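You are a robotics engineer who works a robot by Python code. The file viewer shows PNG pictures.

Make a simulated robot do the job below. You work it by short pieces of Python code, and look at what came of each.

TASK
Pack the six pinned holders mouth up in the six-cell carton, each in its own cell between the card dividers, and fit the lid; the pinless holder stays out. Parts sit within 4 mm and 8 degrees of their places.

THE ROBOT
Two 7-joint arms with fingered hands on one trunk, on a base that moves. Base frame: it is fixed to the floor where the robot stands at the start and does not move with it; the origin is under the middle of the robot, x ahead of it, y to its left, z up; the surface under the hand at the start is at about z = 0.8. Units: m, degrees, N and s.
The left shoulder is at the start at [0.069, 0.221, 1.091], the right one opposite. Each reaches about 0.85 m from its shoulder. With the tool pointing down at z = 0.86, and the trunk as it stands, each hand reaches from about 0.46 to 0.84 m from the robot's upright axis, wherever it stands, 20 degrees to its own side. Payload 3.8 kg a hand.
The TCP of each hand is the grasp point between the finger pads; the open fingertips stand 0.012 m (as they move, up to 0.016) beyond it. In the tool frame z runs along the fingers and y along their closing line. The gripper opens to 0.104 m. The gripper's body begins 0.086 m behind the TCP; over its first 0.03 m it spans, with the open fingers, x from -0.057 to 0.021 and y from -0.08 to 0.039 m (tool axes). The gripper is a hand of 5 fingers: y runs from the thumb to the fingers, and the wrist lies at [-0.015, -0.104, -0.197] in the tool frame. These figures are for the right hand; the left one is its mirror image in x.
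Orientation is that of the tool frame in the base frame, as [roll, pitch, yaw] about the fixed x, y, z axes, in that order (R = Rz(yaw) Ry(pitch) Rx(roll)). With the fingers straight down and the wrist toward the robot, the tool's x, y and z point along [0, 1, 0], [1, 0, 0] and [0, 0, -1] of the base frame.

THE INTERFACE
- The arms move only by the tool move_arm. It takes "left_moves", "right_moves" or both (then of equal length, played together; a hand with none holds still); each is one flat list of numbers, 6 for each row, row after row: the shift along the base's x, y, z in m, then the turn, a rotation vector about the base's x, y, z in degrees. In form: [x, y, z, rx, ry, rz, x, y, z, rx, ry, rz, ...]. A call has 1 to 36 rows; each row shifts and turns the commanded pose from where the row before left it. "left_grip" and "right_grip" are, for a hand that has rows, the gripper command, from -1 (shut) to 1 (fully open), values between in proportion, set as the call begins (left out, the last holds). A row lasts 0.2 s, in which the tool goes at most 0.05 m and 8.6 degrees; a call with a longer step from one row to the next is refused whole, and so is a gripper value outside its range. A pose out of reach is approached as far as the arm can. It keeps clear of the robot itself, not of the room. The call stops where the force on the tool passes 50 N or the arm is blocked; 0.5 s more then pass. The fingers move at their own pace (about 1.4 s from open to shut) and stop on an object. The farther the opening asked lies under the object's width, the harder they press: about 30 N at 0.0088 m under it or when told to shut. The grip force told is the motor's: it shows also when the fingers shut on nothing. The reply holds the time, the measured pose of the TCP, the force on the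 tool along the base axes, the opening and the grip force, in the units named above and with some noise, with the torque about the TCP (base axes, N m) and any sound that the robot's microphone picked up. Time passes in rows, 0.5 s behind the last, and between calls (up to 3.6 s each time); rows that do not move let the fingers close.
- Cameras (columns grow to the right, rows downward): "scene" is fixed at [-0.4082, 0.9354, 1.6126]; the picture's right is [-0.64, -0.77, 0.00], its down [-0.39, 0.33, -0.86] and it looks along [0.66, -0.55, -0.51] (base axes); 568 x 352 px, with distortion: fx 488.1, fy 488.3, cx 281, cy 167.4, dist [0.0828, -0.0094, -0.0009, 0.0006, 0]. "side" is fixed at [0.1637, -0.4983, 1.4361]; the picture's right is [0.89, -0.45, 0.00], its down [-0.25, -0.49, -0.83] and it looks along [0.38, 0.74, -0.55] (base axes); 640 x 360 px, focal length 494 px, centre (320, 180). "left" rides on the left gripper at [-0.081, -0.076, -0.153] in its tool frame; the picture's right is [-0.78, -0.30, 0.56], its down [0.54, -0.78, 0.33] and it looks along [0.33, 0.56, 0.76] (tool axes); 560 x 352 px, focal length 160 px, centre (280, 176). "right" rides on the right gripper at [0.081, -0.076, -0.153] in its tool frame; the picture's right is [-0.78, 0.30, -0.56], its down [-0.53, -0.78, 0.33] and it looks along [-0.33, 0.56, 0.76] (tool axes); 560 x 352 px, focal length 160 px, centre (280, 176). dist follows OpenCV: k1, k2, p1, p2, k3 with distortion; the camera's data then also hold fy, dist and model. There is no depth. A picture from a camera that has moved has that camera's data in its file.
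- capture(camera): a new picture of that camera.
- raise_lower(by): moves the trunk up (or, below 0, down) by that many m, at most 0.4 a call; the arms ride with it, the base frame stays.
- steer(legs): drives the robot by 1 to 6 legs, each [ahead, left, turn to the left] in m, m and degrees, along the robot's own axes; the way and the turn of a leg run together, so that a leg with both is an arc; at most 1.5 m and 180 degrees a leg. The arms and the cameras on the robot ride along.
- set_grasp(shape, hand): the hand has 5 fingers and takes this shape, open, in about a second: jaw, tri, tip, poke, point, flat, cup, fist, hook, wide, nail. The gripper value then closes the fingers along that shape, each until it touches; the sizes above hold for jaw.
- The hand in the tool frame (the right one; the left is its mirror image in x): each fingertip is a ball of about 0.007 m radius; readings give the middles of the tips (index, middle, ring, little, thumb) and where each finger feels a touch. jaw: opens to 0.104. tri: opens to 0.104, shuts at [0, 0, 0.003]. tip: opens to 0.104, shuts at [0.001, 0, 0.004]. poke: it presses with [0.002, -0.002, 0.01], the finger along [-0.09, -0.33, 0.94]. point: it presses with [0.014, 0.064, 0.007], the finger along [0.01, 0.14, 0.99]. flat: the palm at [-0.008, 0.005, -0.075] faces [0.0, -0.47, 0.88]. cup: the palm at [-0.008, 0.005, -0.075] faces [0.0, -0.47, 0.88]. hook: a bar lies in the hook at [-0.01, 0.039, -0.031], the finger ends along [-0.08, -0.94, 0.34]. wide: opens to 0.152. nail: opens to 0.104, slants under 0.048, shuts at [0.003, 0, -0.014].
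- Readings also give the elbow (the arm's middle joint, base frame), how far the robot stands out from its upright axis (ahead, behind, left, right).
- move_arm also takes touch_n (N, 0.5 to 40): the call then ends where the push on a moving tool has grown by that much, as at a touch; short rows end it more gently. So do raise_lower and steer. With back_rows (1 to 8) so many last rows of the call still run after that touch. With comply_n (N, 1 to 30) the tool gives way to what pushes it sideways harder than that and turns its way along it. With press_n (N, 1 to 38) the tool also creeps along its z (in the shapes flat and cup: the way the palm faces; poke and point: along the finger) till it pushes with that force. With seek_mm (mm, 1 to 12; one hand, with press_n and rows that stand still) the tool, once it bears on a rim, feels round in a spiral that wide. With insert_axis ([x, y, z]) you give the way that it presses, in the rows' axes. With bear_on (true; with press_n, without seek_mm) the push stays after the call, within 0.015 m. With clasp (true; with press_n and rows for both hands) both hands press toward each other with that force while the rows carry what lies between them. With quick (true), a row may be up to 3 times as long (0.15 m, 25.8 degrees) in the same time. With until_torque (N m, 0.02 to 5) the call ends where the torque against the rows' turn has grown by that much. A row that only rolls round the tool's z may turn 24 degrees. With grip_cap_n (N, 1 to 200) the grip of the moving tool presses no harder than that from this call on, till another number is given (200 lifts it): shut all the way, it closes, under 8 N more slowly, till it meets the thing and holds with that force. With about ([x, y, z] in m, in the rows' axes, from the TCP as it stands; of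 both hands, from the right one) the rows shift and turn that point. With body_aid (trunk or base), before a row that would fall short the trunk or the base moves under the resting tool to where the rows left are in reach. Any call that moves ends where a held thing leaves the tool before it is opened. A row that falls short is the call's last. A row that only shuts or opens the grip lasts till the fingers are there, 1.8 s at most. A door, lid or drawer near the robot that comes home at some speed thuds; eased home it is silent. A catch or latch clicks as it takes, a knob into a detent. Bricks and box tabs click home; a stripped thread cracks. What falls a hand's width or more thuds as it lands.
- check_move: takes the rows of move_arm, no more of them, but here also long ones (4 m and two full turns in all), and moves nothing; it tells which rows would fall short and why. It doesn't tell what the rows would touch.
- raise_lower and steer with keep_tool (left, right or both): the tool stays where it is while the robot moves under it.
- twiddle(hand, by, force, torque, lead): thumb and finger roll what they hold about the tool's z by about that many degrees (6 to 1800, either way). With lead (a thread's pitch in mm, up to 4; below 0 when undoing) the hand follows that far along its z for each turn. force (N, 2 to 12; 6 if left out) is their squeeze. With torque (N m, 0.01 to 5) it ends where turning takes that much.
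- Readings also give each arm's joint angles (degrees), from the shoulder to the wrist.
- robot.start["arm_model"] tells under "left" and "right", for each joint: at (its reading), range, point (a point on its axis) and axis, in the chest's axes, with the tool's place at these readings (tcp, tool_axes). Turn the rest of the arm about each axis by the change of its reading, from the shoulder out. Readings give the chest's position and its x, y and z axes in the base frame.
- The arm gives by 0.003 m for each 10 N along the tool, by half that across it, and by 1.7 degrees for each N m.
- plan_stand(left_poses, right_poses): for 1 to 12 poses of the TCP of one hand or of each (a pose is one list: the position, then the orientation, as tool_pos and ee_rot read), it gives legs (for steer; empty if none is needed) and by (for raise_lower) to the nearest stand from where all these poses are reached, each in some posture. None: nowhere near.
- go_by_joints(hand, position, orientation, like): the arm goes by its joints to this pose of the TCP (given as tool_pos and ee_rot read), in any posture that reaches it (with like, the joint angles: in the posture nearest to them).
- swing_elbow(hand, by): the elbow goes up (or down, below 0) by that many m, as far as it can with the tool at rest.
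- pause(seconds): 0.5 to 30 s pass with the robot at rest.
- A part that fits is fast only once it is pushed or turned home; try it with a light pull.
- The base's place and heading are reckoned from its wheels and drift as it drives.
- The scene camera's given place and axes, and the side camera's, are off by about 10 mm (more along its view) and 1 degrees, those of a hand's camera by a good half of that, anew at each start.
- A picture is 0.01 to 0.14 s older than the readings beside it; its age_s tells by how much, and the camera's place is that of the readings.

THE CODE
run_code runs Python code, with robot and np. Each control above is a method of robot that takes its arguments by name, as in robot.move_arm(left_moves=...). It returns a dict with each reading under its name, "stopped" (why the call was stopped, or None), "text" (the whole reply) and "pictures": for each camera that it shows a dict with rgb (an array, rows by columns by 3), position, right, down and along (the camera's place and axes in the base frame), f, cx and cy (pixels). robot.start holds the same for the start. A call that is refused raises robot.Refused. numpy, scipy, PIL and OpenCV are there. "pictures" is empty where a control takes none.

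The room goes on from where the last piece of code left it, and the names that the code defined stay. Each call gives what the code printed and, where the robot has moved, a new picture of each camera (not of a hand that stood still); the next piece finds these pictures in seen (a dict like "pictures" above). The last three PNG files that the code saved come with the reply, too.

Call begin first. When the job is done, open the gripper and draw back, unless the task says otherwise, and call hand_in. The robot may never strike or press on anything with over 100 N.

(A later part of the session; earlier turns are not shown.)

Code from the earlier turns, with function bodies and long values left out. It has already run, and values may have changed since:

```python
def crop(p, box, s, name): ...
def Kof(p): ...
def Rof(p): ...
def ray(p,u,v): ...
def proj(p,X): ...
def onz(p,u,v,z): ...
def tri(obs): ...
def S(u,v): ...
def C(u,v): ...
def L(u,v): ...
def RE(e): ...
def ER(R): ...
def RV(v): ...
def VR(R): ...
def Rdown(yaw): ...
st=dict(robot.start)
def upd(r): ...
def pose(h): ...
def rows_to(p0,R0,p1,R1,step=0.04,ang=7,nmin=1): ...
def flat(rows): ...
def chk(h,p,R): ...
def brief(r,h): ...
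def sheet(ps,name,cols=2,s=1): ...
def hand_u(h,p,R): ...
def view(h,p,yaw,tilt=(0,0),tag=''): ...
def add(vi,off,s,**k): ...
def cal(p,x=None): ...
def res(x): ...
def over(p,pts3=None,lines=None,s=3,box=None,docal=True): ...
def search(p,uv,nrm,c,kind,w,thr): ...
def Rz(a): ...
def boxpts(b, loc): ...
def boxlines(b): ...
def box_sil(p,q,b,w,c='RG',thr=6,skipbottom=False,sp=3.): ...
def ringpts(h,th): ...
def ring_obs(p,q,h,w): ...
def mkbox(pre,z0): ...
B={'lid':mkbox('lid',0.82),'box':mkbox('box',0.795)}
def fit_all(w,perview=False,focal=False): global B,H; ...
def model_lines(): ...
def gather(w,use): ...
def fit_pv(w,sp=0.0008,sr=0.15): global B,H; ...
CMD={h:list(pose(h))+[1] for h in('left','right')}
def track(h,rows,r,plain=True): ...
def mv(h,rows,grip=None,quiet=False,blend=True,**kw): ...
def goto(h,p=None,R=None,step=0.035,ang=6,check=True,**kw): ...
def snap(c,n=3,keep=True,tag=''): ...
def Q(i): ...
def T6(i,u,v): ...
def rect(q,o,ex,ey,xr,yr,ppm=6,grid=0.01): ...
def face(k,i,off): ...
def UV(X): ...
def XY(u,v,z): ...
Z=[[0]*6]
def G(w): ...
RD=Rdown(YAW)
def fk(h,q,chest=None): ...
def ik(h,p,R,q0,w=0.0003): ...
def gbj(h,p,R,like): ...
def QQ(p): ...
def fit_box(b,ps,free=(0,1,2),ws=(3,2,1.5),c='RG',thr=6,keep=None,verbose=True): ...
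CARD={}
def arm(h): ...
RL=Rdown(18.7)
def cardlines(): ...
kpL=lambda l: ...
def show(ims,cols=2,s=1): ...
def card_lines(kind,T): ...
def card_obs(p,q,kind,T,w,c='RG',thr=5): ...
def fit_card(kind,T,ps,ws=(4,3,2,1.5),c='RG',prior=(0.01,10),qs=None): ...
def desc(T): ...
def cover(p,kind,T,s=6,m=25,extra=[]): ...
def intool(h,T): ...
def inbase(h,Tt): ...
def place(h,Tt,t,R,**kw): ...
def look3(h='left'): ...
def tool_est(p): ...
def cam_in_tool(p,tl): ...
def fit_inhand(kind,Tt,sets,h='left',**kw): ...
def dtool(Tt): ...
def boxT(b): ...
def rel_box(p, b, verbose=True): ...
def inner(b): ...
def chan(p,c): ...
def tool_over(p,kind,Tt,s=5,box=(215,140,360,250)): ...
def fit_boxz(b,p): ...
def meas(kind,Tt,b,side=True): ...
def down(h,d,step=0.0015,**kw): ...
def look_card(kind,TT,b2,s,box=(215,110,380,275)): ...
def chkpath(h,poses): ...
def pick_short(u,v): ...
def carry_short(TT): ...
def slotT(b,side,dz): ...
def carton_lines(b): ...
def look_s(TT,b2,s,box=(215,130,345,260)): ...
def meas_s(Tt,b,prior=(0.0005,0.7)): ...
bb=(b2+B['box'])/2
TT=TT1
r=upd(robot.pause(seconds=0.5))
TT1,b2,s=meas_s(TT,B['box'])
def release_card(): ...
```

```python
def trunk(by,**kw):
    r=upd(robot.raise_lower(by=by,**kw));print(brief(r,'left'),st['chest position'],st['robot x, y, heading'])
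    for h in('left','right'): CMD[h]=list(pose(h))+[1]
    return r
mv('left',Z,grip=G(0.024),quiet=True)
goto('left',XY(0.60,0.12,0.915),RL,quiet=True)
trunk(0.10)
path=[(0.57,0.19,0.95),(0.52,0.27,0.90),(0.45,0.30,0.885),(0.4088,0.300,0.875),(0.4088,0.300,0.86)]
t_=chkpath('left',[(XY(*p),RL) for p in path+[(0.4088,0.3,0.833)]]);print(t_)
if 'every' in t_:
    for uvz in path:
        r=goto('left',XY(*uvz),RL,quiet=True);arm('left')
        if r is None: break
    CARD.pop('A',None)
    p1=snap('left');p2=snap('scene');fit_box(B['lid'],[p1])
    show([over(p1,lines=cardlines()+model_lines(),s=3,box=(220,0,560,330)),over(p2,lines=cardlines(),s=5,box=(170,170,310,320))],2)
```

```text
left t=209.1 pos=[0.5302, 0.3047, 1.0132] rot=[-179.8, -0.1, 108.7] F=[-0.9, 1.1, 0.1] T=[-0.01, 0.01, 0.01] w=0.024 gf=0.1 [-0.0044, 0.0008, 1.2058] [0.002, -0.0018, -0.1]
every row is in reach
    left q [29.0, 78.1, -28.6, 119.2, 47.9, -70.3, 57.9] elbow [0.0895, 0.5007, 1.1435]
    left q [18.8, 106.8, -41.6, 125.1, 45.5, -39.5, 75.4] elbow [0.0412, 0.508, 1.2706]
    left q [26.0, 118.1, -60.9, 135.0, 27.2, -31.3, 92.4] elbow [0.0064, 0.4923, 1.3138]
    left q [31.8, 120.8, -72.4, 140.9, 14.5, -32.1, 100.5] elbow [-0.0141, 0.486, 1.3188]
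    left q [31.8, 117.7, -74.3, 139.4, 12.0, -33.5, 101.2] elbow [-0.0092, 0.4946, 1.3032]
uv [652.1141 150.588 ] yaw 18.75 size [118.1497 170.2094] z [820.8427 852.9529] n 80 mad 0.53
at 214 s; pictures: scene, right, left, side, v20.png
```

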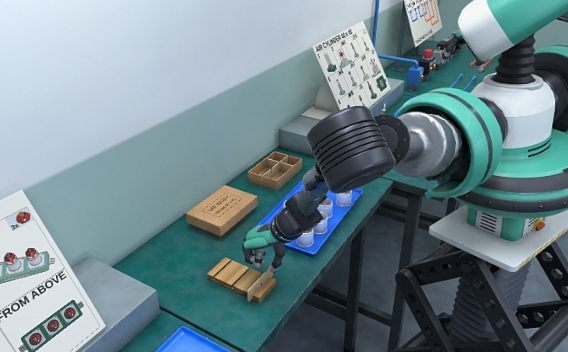

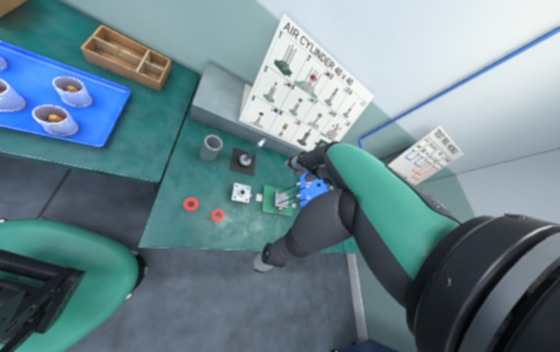

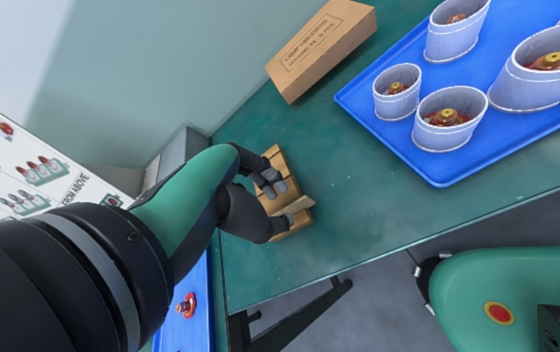

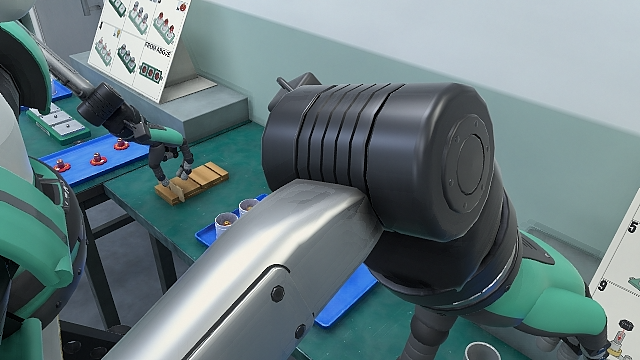

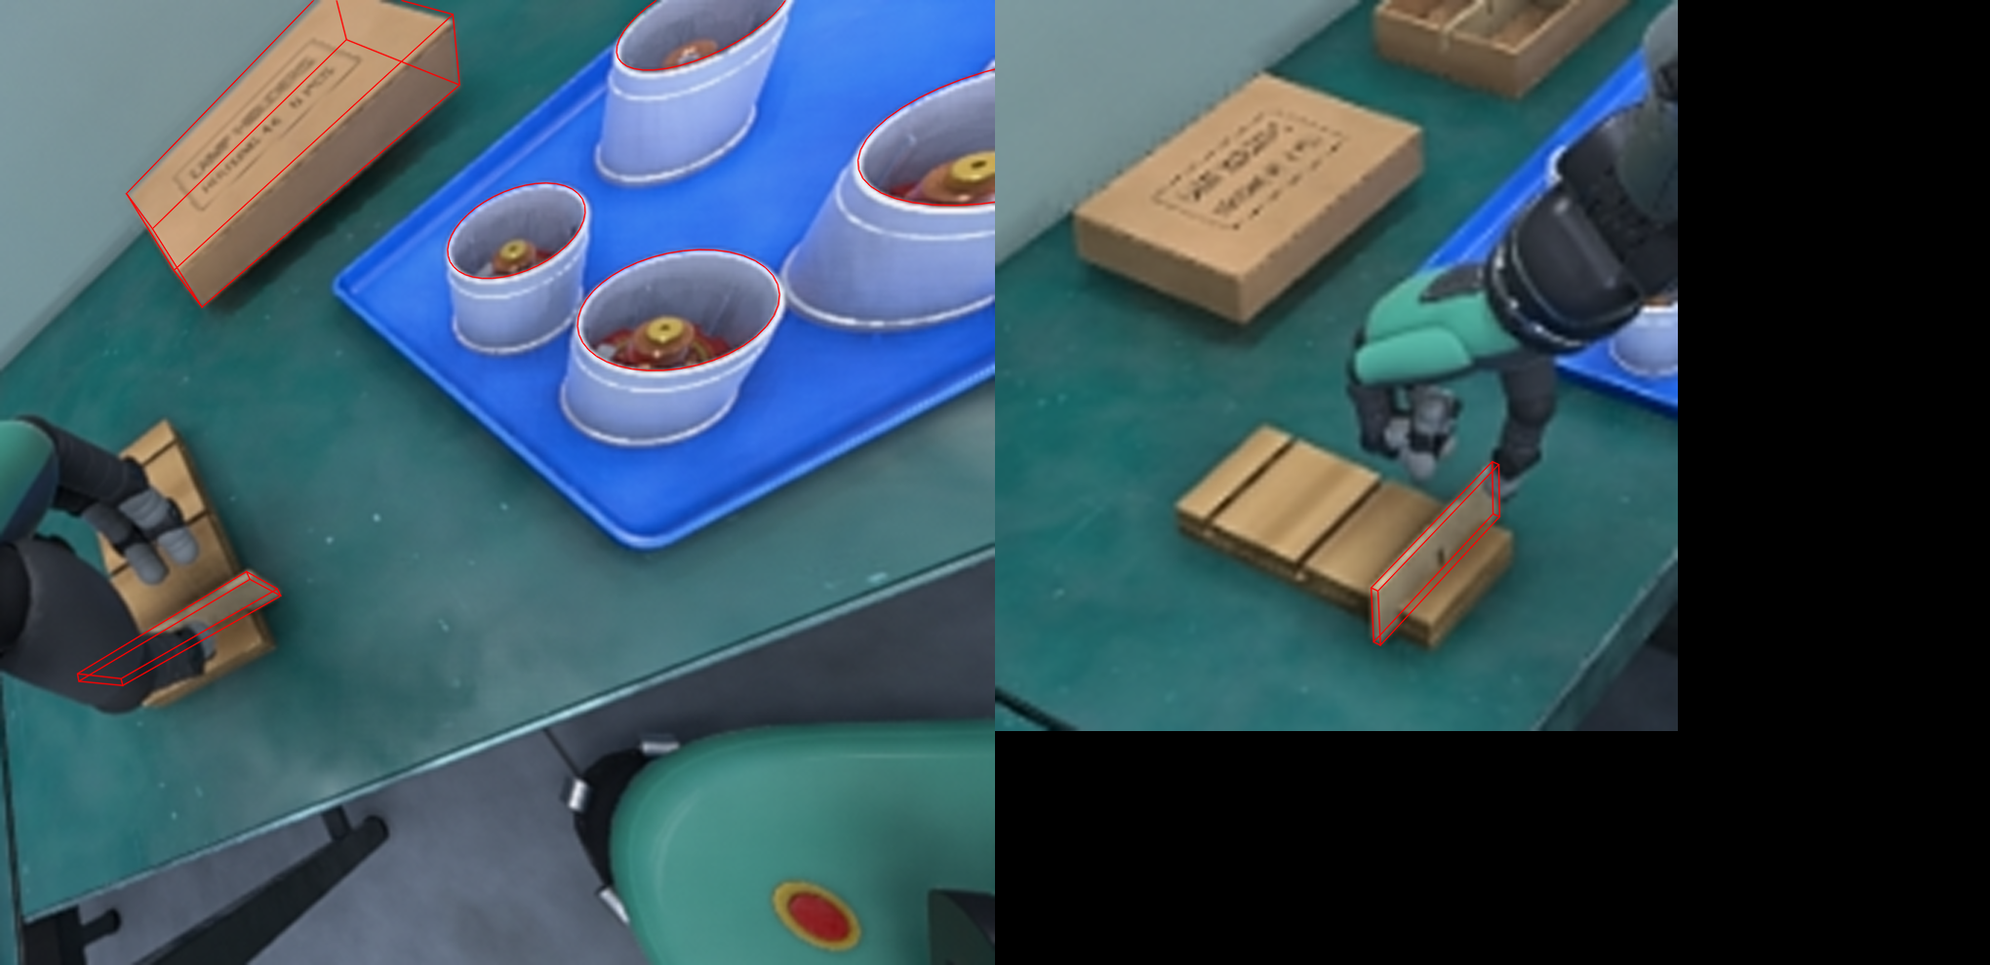

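```python
TS0=pick_short(0.4088,0.3253)
if TS0 is not None:
    r=goto('left',XY(0.47,0.31,0.885),RL,quiet=True);arm('left')
    s1=[snap('left',2),snap('side',2),snap('scene',2)]
    TT=fit_inhand('S',TS0,[s1],prior=(0.002,6));print(dtool(TS0));print(dtool(TT))
    T=inbase('left',TT)
    show([tool_over(s1[0],'S',TT,6),cover(s1[1],'S',T,9,12),cover(s1[2],'S',T,9,12)],2)
```

```text
left t=215.8 pos=[0.2923, 0.4149, 0.8346] rot=[-180.0, 0.1, 108.5] F=[0.3, -1.2, -0.7] T=[0.0, 0.01, 0.0] w=0.024 gf=0.1 | left joints allow a turn about the tool's z of: [330.0, -110.0]
left t=218.8 pos=[0.2923, 0.4151, 0.8348] rot=[-180.0, 0.1, 108.5] F=[-0.2, -0.6, 1.0] T=[-0.01, -0.03, 0.01] w=0.0002 gf=8.8 meanF=[0.24, -0.08, 0.17] | left_touch: [[-0.0083, 0.0012, 0.004], [0.0093, 0.001, 0.004], -, -, [-0.0005, -0.0016, 0.0031]] | left joints allow a turn about the tool's z of: [330.0, -110.0]
left t=220.1 pos=[0.292, 0.4141, 0.8498] rot=[-180.0, 0.1, 108.5] F=[0.2, 0.8, 1.0] T=[-0.01, 0.0, -0.02] w=0.0002 gf=9.2 | left_touch: [[-0.0096, 0.0012, 0.0037], [0.0075, 0.0002, 0.0037], -, -, [-0.0007, -0.0024, 0.0032]] | left joints allow a turn about the tool's z of: [340.0, -110.0]
left t=221.6 pos=[0.2908, 0.4149, 0.8853] rot=[-180.0, 0.1, 108.5] F=[0.1, 0.2, 0.2] T=[0.01, -0.01, 0.01] w=0.0002 gf=9.1 | left_touch: [[-0.0091, 0.0015, 0.0043], [0.0079, 0.0009, 0.0041], -, -, [-0.0005, -0.0016, 0.0033]] | left joints allow a turn about the tool's z of: [150.0, -10.0]
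    left q [23.7, 116.8, -57.7, 130.6, 31.9, -29.2, 88.3] elbow [0.0141, 0.492, 1.3073]
n [11, 26, 13] mad 0.16
tool xyz [25.0416 -0.0501 -6.8491] rot(u,v,z) [ 0.0143 -0.      0.0286]
tool xyz [24.8155 -0.1582 -6.5521] rot(u,v,z) [1.0991 1.4199 1.907 ]
at 222 s; pictures: scene, left, side, v21.png
```

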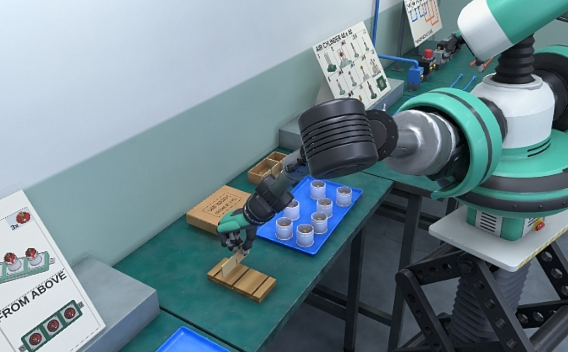

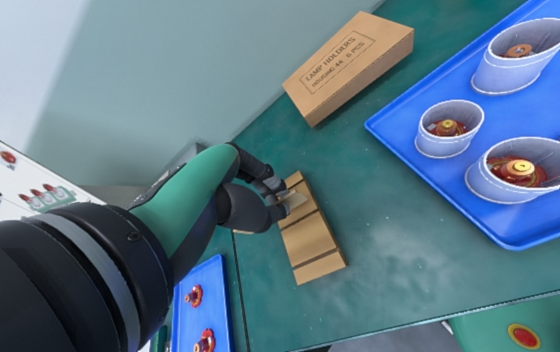

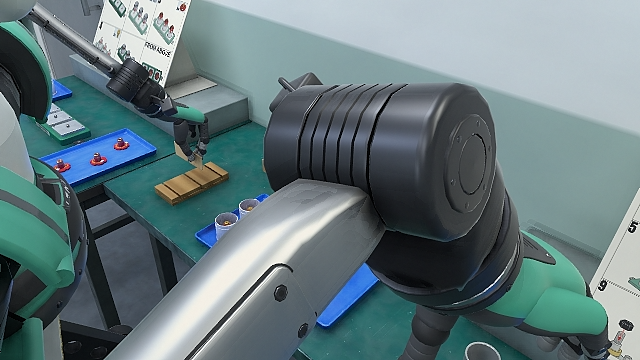

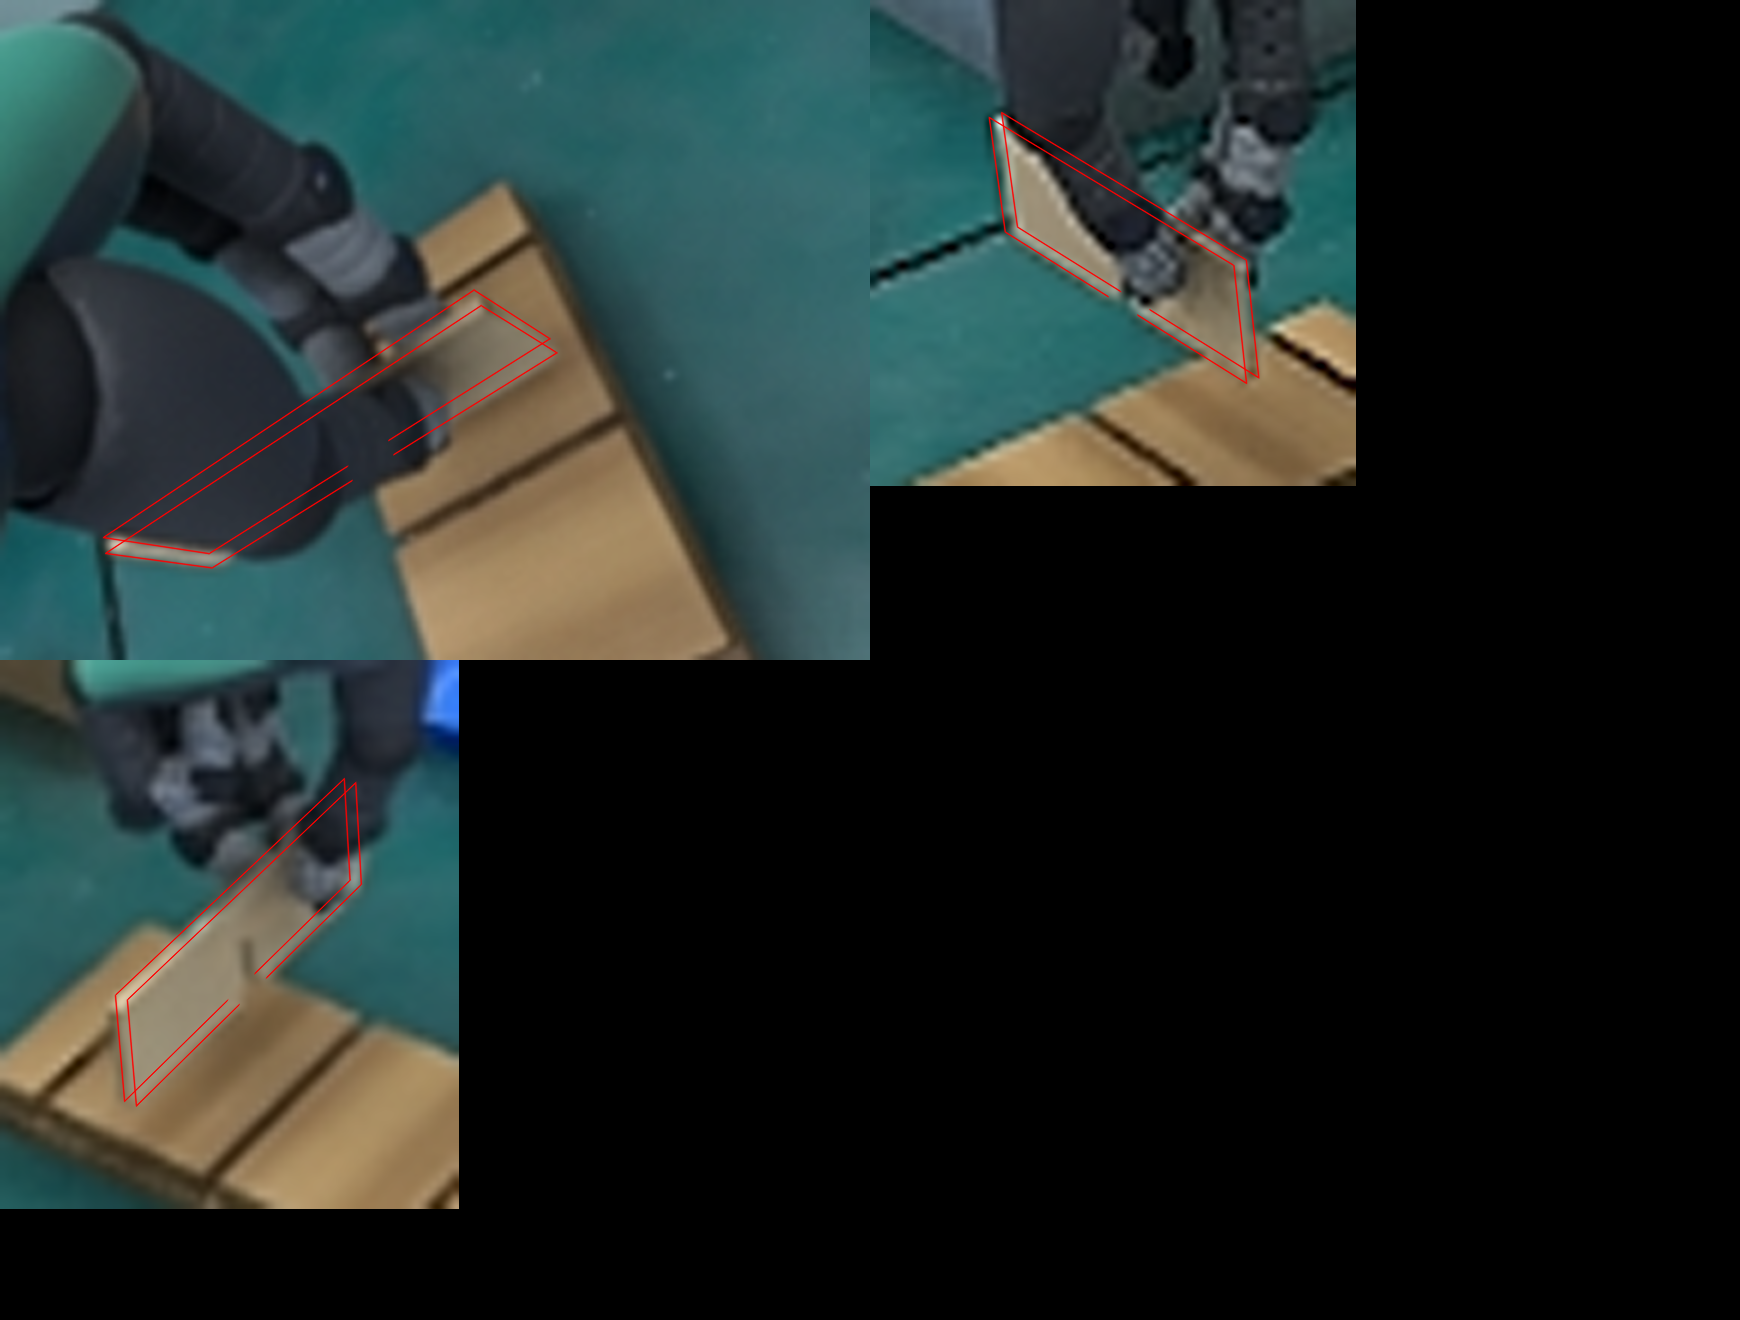

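```python
ok=True
for uvz in[(0.53,0.32,0.895),(0.54,0.26,0.91),(0.57,0.19,0.92),(0.60,0.12,0.93),(0.60,0.12,1.02)]:
    r=goto('left',XY(*uvz),RL,quiet=True,step=0.025);arm('left')
    if uvz[1]==0.32: s1=[snap('left',2),snap('side',2),snap('scene',2)]
    if r is None or r['stopped'] or st['left_joint angles'][0]<-5: ok=False;break
if ok:
    trunk(-0.10);arm('left')
    yb=B['box'][2]
    for uvz,y in[((0.61,0.07,0.92),-30),((0.64,-0.01,0.895),yb-90)]:
        r=place('left',TT,XY(*uvz),Rz(y),quiet=True,step=0.025,ang=5);arm('left')
    s2=[snap('left',2),snap('side',2),snap('scene',2)]
    print(dtool(fit_inhand('S',TT,[s1],prior=(0.002,4))))
    print(dtool(fit_inhand('S',TT,[s2],prior=(0.002,4))))
    TT=fit_inhand('S',TT,[s1,s2],prior=(0.002,4));print(dtool(TT))
    T=inbase('left',TT)
    show([tool_over(s1[0],'S',TT,6),tool_over(s2[0],'S',TT,6),cover(s2[1],'S',T,9,12),cover(s2[2],'S',T,9,12)],2)
```

```text
left q [13.2, 113.0, -42.6, 119.3, 48.2, -27.5, 74.3] elbow [0.0422, 0.4986, 1.3008]
    left q [11.3, 104.4, -30.5, 122.2, 49.7, -42.3, 71.8] elbow [0.0531, 0.5086, 1.2603]
    left q [18.0, 72.0, -19.7, 117.9, 41.9, -70.6, 55.6] elbow [0.0876, 0.4953, 1.1091]
    left q [35.2, 53.6, -29.7, 110.1, 33.1, -82.5, 51.5] elbow [0.1519, 0.4469, 1.0547]
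    left q [45.2, 52.9, -26.2, 111.9, 39.3, -94.2, 47.9] elbow [0.1751, 0.4475, 1.0792]
left t=230.2 pos=[0.5301, 0.3037, 0.9217] rot=[-180.0, -0.1, 108.8] F=[0.1, -0.1, 0.4] T=[0.01, -0.04, 0.02] w=0.0002 gf=9.0 | left_touch: [[-0.0083, 0.0022, 0.0036], [0.0085, 0.0022, 0.004], -, -, [-0.0012, -0.002, 0.0031]] [0.0293, -0.0009, 1.1012] [0.0019, -0.0018, -0.1]
    left q [42.7, 47.7, -13.3, 119.5, 34.8, -102.2, 43.8] elbow [0.1962, 0.4288, 0.9311]
    left q [44.0, 45.9, -12.4, 110.5, 62.7, -86.1, -2.1] elbow [0.2032, 0.4265, 0.9325]
    left q [61.6, 32.6, -24.6, 81.5, 76.9, -93.1, -45.7] elbow [0.2798, 0.3678, 0.9502]
n [41, 32, 35] mad 0.22
tool xyz [24.0253 -0.8774 -6.3695] rot(u,v,z) [0.4614 3.128  1.9257]
n [31, 14, 0] mad 0.18
tool xyz [23.8137 -1.2575 -6.0642] rot(u,v,z) [0.0917 4.2728 2.008 ]
n [41, 33, 35, 31, 13, 0] mad 0.25
tool xyz [23.727  -1.2441 -6.8341] rot(u,v,z) [0.3336 3.3805 1.9305]
at 235 s; pictures: scene, right, left, side, v22.png
```

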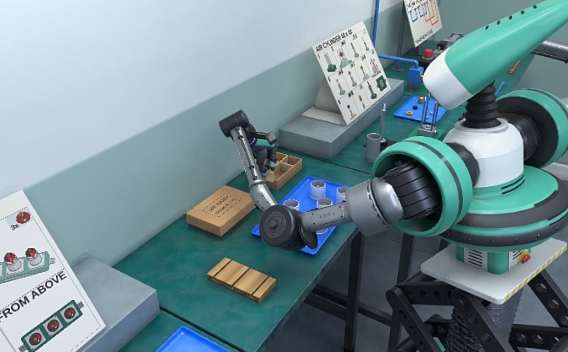

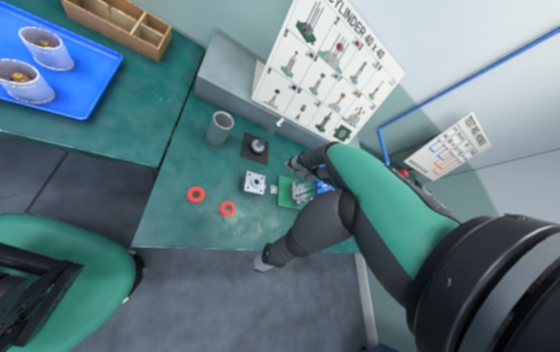

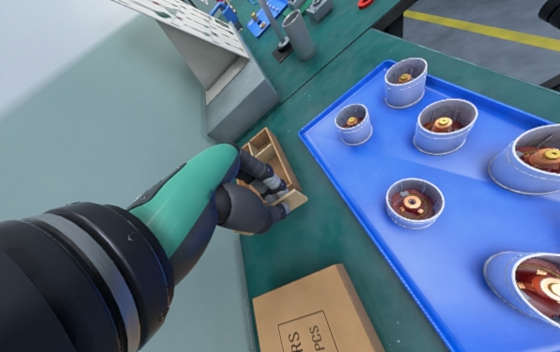

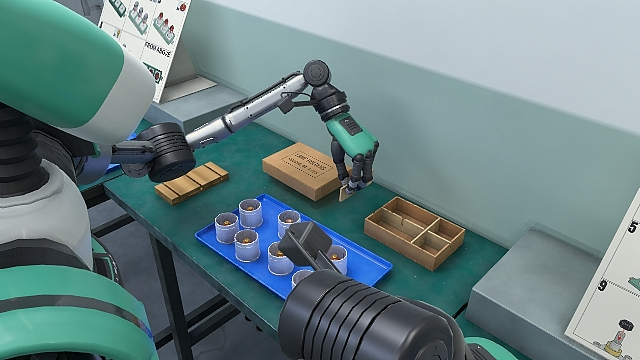

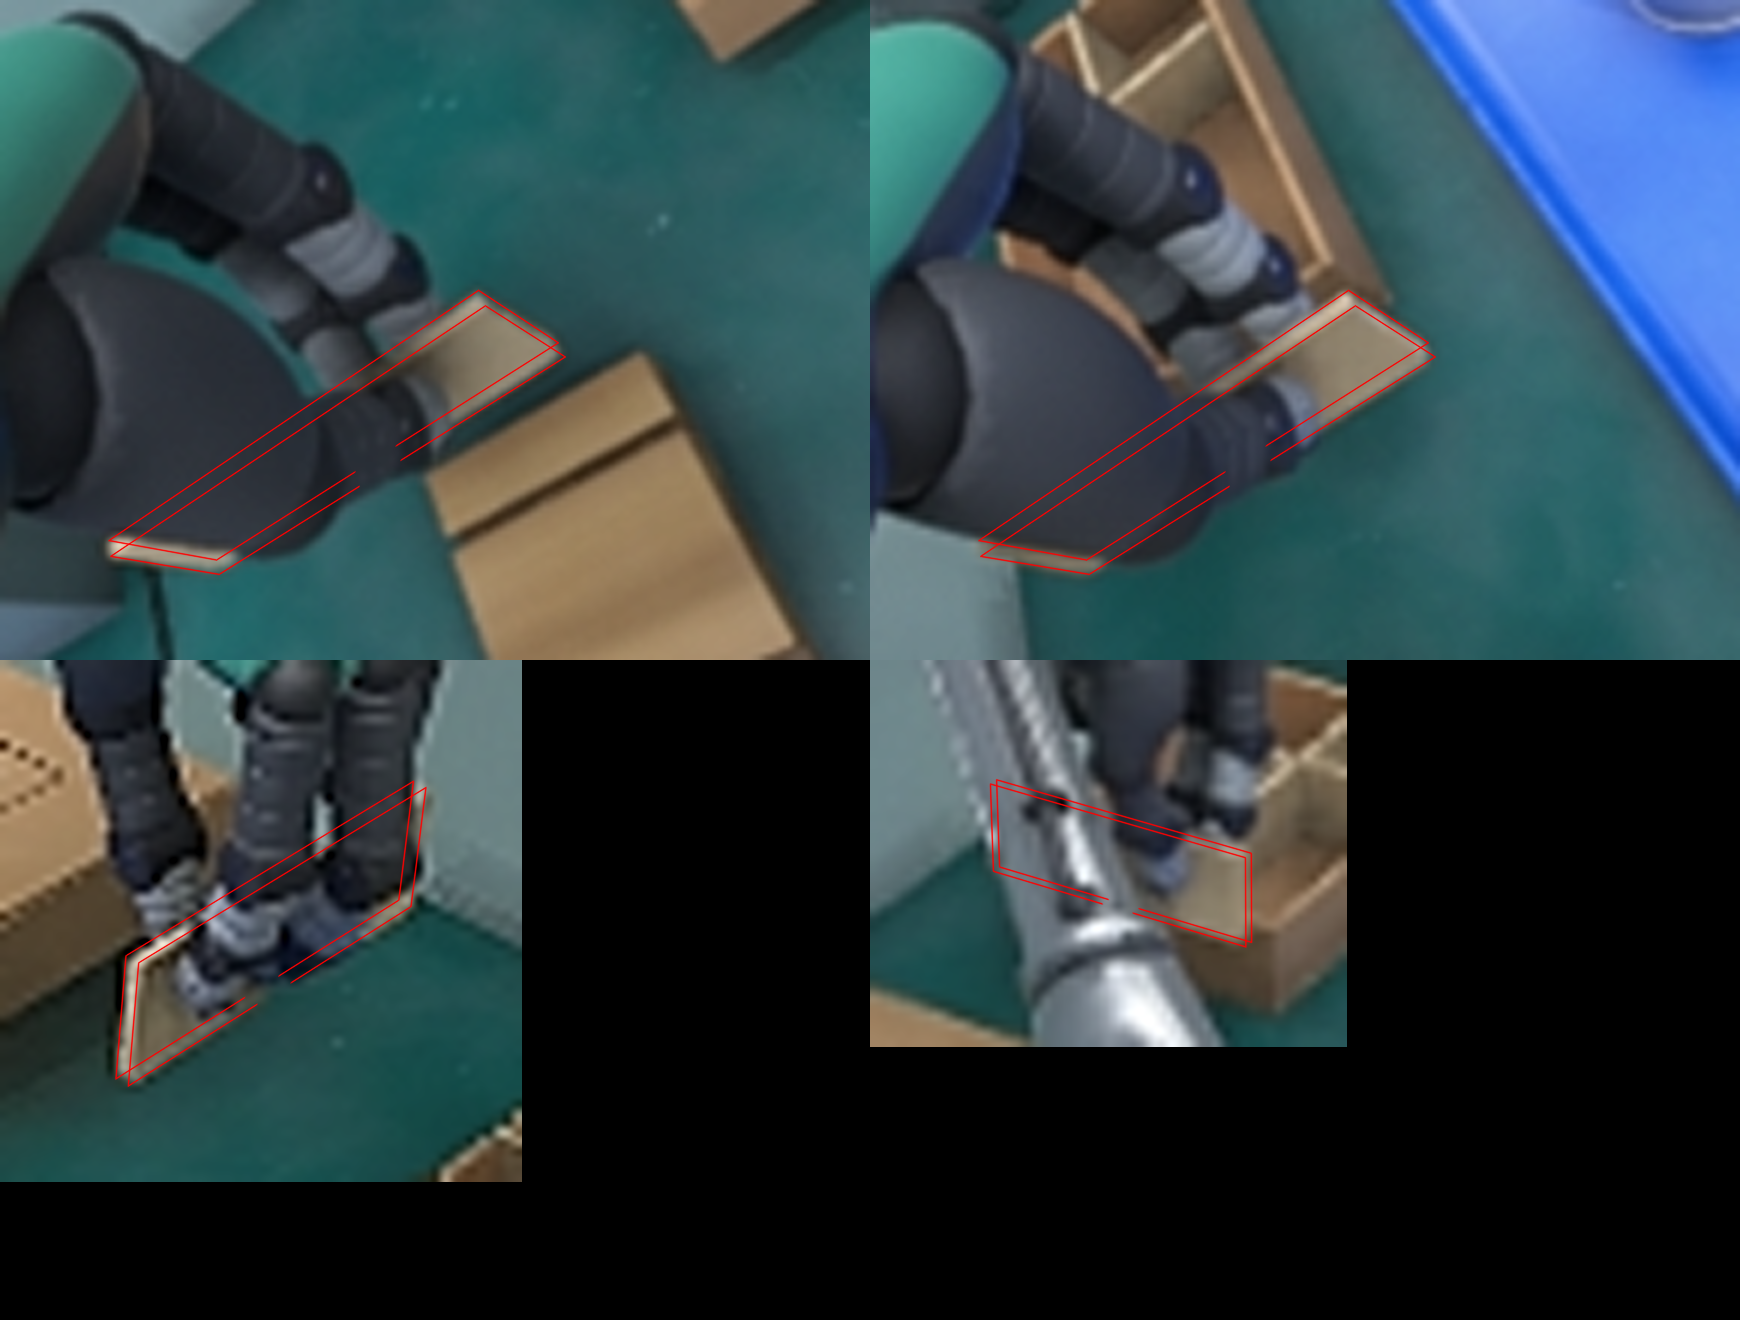

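```python
r=upd(robot.swing_elbow(hand='left',by=0.065));arm('left')
place('left',TT,*slotT(B['box'],1,0.058),quiet=True,step=0.025);arm('left')
place('left',TT,*slotT(B['box'],1,0.0375),step=0.006);arm('left')
TT1,b2,s=meas_s(TT,B['box']);look_s(TT1,b2,s)
```

```text
left q [75.0, 46.1, -51.2, 81.8, 96.3, -78.0, -44.5] elbow [0.2749, 0.415, 1.0092]
    left q [81.2, 28.4, -53.9, 65.2, 90.2, -75.2, -44.5] elbow [0.3235, 0.3398, 1.0126]
left t=239.4 pos=[0.6429, 0.0994, 0.8671] rot=[176.6, 0.6, 18.0] F=[-0.4, 0.3, -0.9] T=[-0.03, 0.0, 0.02] w=0.0008 gf=9.2 | left_touch: [[-0.0089, 0.0004, 0.0033], [0.0091, 0.0007, 0.0046], -, -, [0.0002, -0.0017, 0.0027]] | left joints allow a turn about the tool's z of: [30.0, -170.0]
    left q [79.1, 28.5, -53.9, 65.2, 89.7, -73.7, -45.7] elbow [0.3231, 0.3398, 1.003]
n [42, 17, 13] mad 0.22
uv [ 666.0409 -137.122 ] yaw 19.72 size [108.0194 161.3042] z [800.7799 837.384 ] n 52 mad 0.11
uv [ 664.7796 -136.7201] yaw 19.88 size [108.0194 161.3042] z [800.7799 837.384 ] n 75 mad 0.26
tool xyz [23.7848 -1.6194 -8.6188] rot(u,v,z) [0.1927 3.3419 0.8159]
 card in carton [-0.8158 27.9139 39.0021] [-0.0414  0.1733 -0.9681] near-bottom corner [-50.9084  28.7358   6.1532]
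at 239 s; pictures: scene, left, side, v23.png
```

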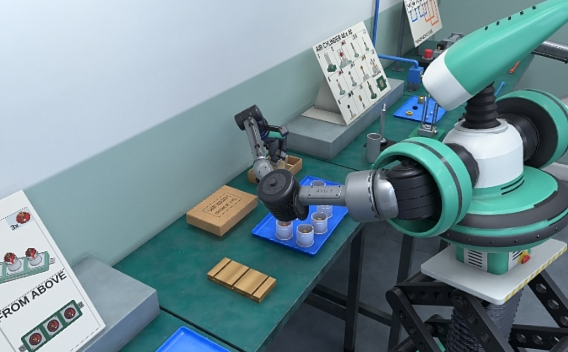

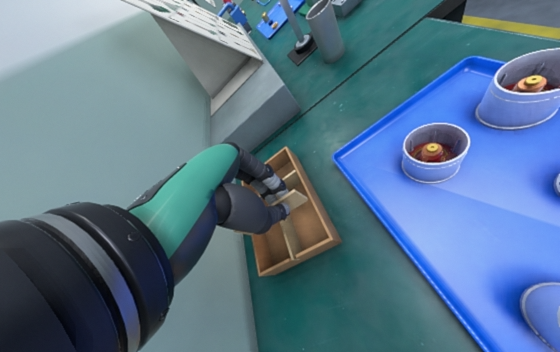

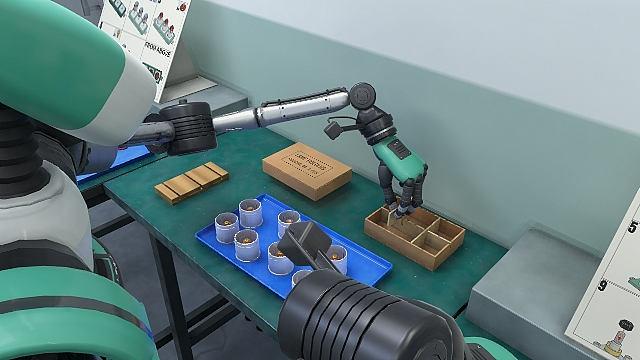

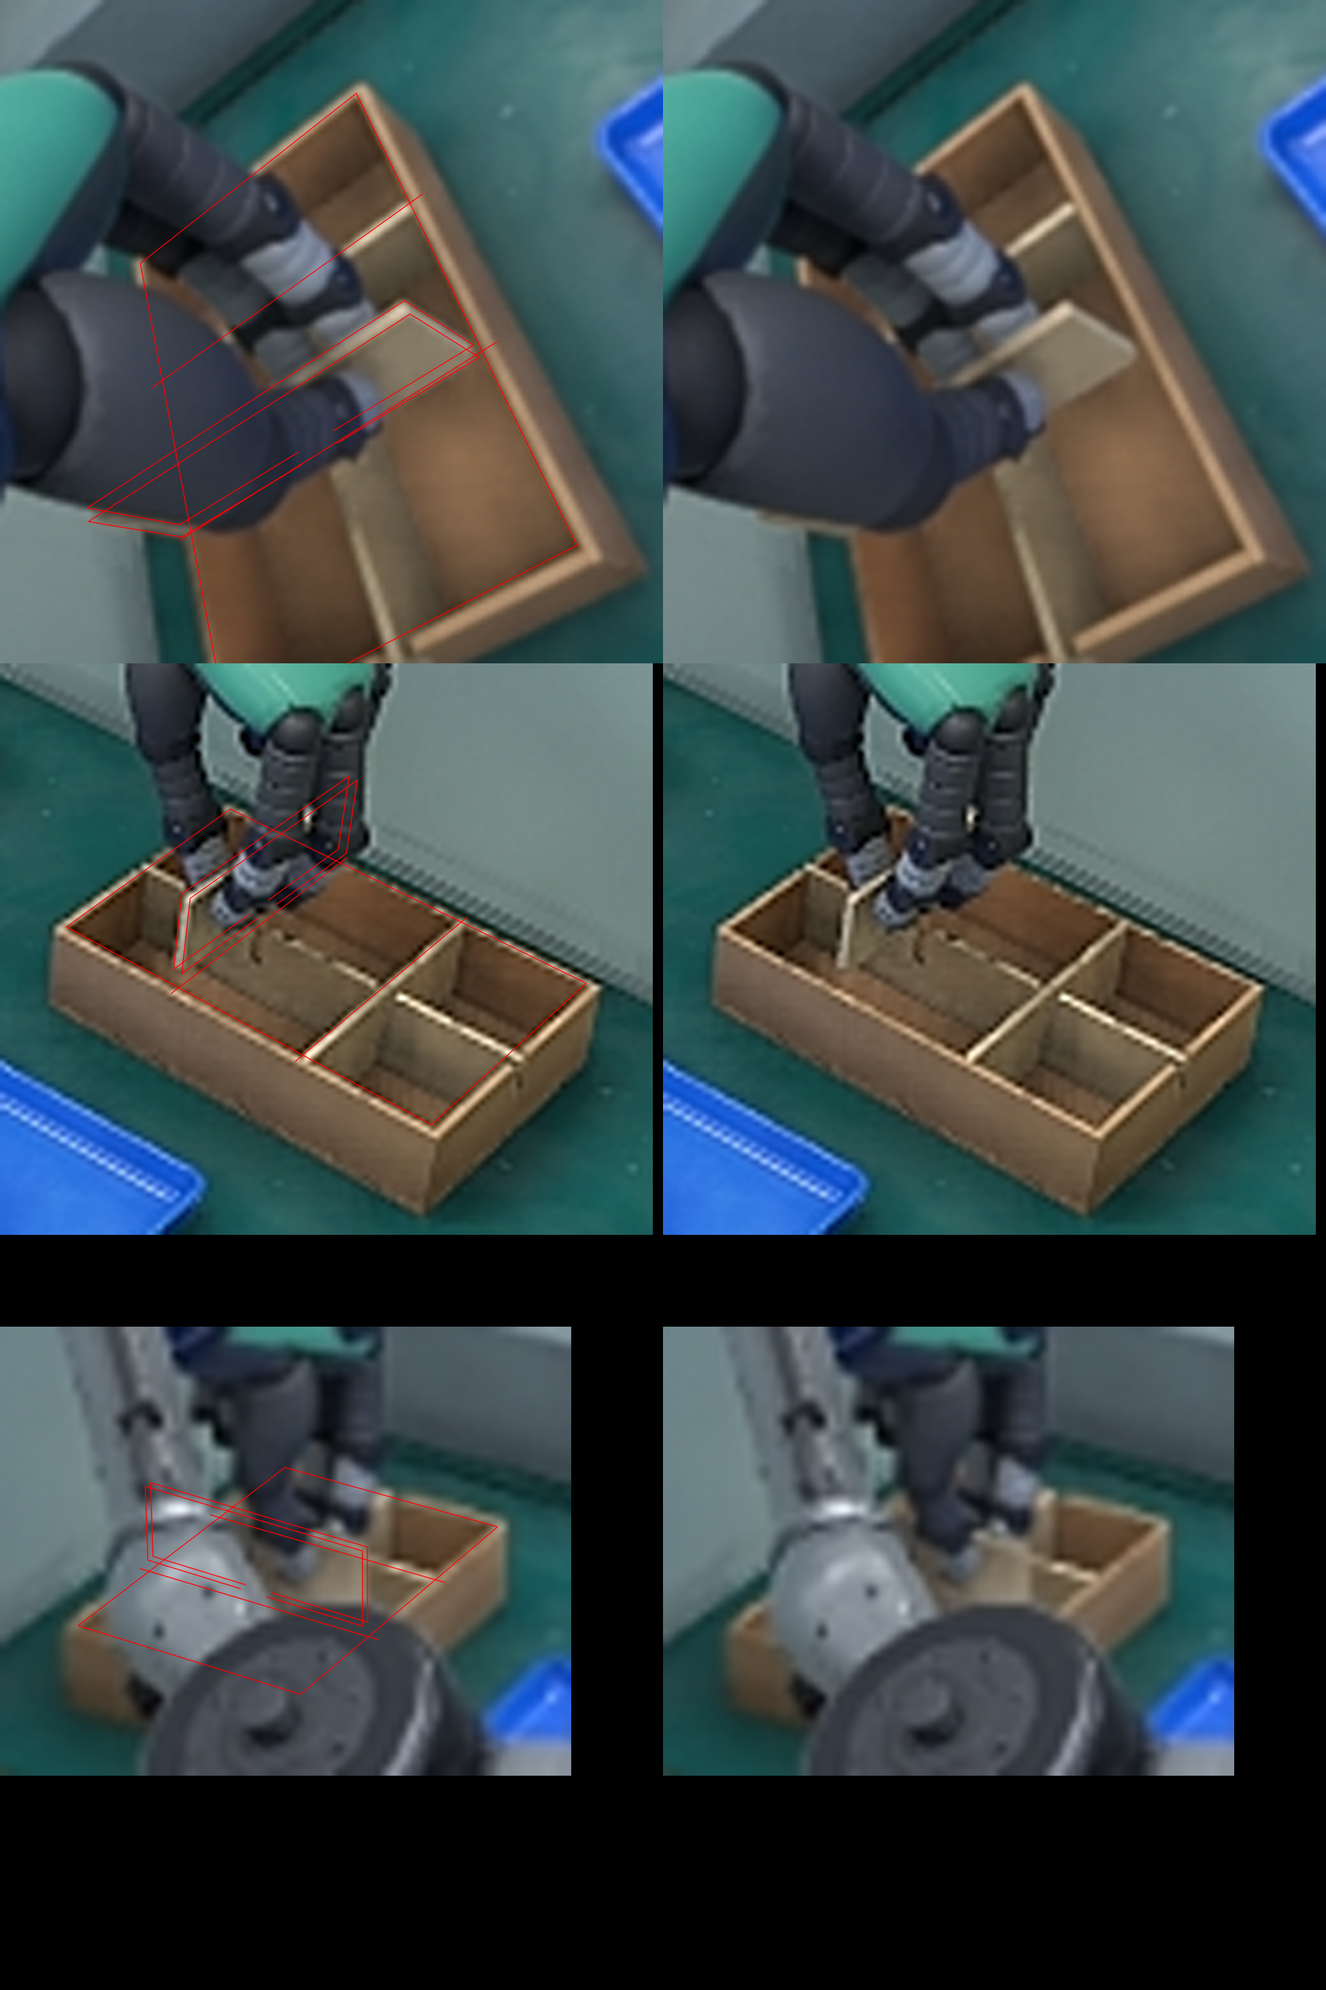

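```python
TT=TT1
bb=(b2*3+B['box'])/4
place('left',TT,*slotT(bb,1,0.0365),step=0.003,quiet=True)
TT,b2,s=meas_s(TT,B['box'])
t,Rb=boxT(b2);e=Rb.T@(inbase('left',TT)[0]-t)
if abs(e[0]+0.0002)<0.0007 and abs(e[1]-0.0263)<0.0013:
    r=down('left',0.012,step=0.001,touch_n=2)
    TT,b2,s=meas_s(TT,B['box'])
look_s(TT,b2,s)
```

```text
n [45, 17, 11] mad 0.17
uv [ 665.9036 -136.8816] yaw 20.01 size [108.0194 161.3042] z [800.7799 837.384 ] n 54 mad 0.16
uv [ 664.7132 -136.7159] yaw 19.79 size [108.0194 161.3042] z [800.7799 837.384 ] n 75 mad 0.27
tool xyz [23.8654 -1.665  -8.6057] rot(u,v,z) [0.1051 3.2964 0.8418]
 card in carton [ 0.1811 26.5661 36.3823] [-0.0209  0.0769 -0.2073] near-bottom corner [-49.8628  26.735    3.4494]
left t=242.9 pos=[0.6448, 0.0982, 0.8533] rot=[176.8, 0.1, 19.2] F=[0.0, -0.3, 0.3] T=[0.04, 0.01, -0.02] w=0.0009 gf=8.6 | left_touch: [[-0.0081, 0.0019, 0.0042], [0.0092, 0.0011, 0.0025], -, -, [-0.0008, -0.0018, 0.0024]] | left joints allow a turn about the tool's z of: [30.0, -170.0]
n [48, 13, 7] mad 0.15
uv [ 666.2004 -136.4063] yaw 19.37 size [108.0194 161.3042] z [800.7799 837.384 ] n 57 mad 0.10
uv [ 665.9804 -136.5504] yaw 19.42 size [108.0194 161.3042] z [800.7799 837.384 ] n 74 mad 0.21
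tool xyz [23.9417 -1.7082 -8.5805] rot(u,v,z) [2.7215 3.2664 2.9663]
 card in carton [-0.3448 26.1362 24.3545] [-0.0561 -2.4765  2.6372] near-bottom corner [-48.819   23.8358 -10.7733]
at 243 s; pictures: scene, left, side, v24.png
```

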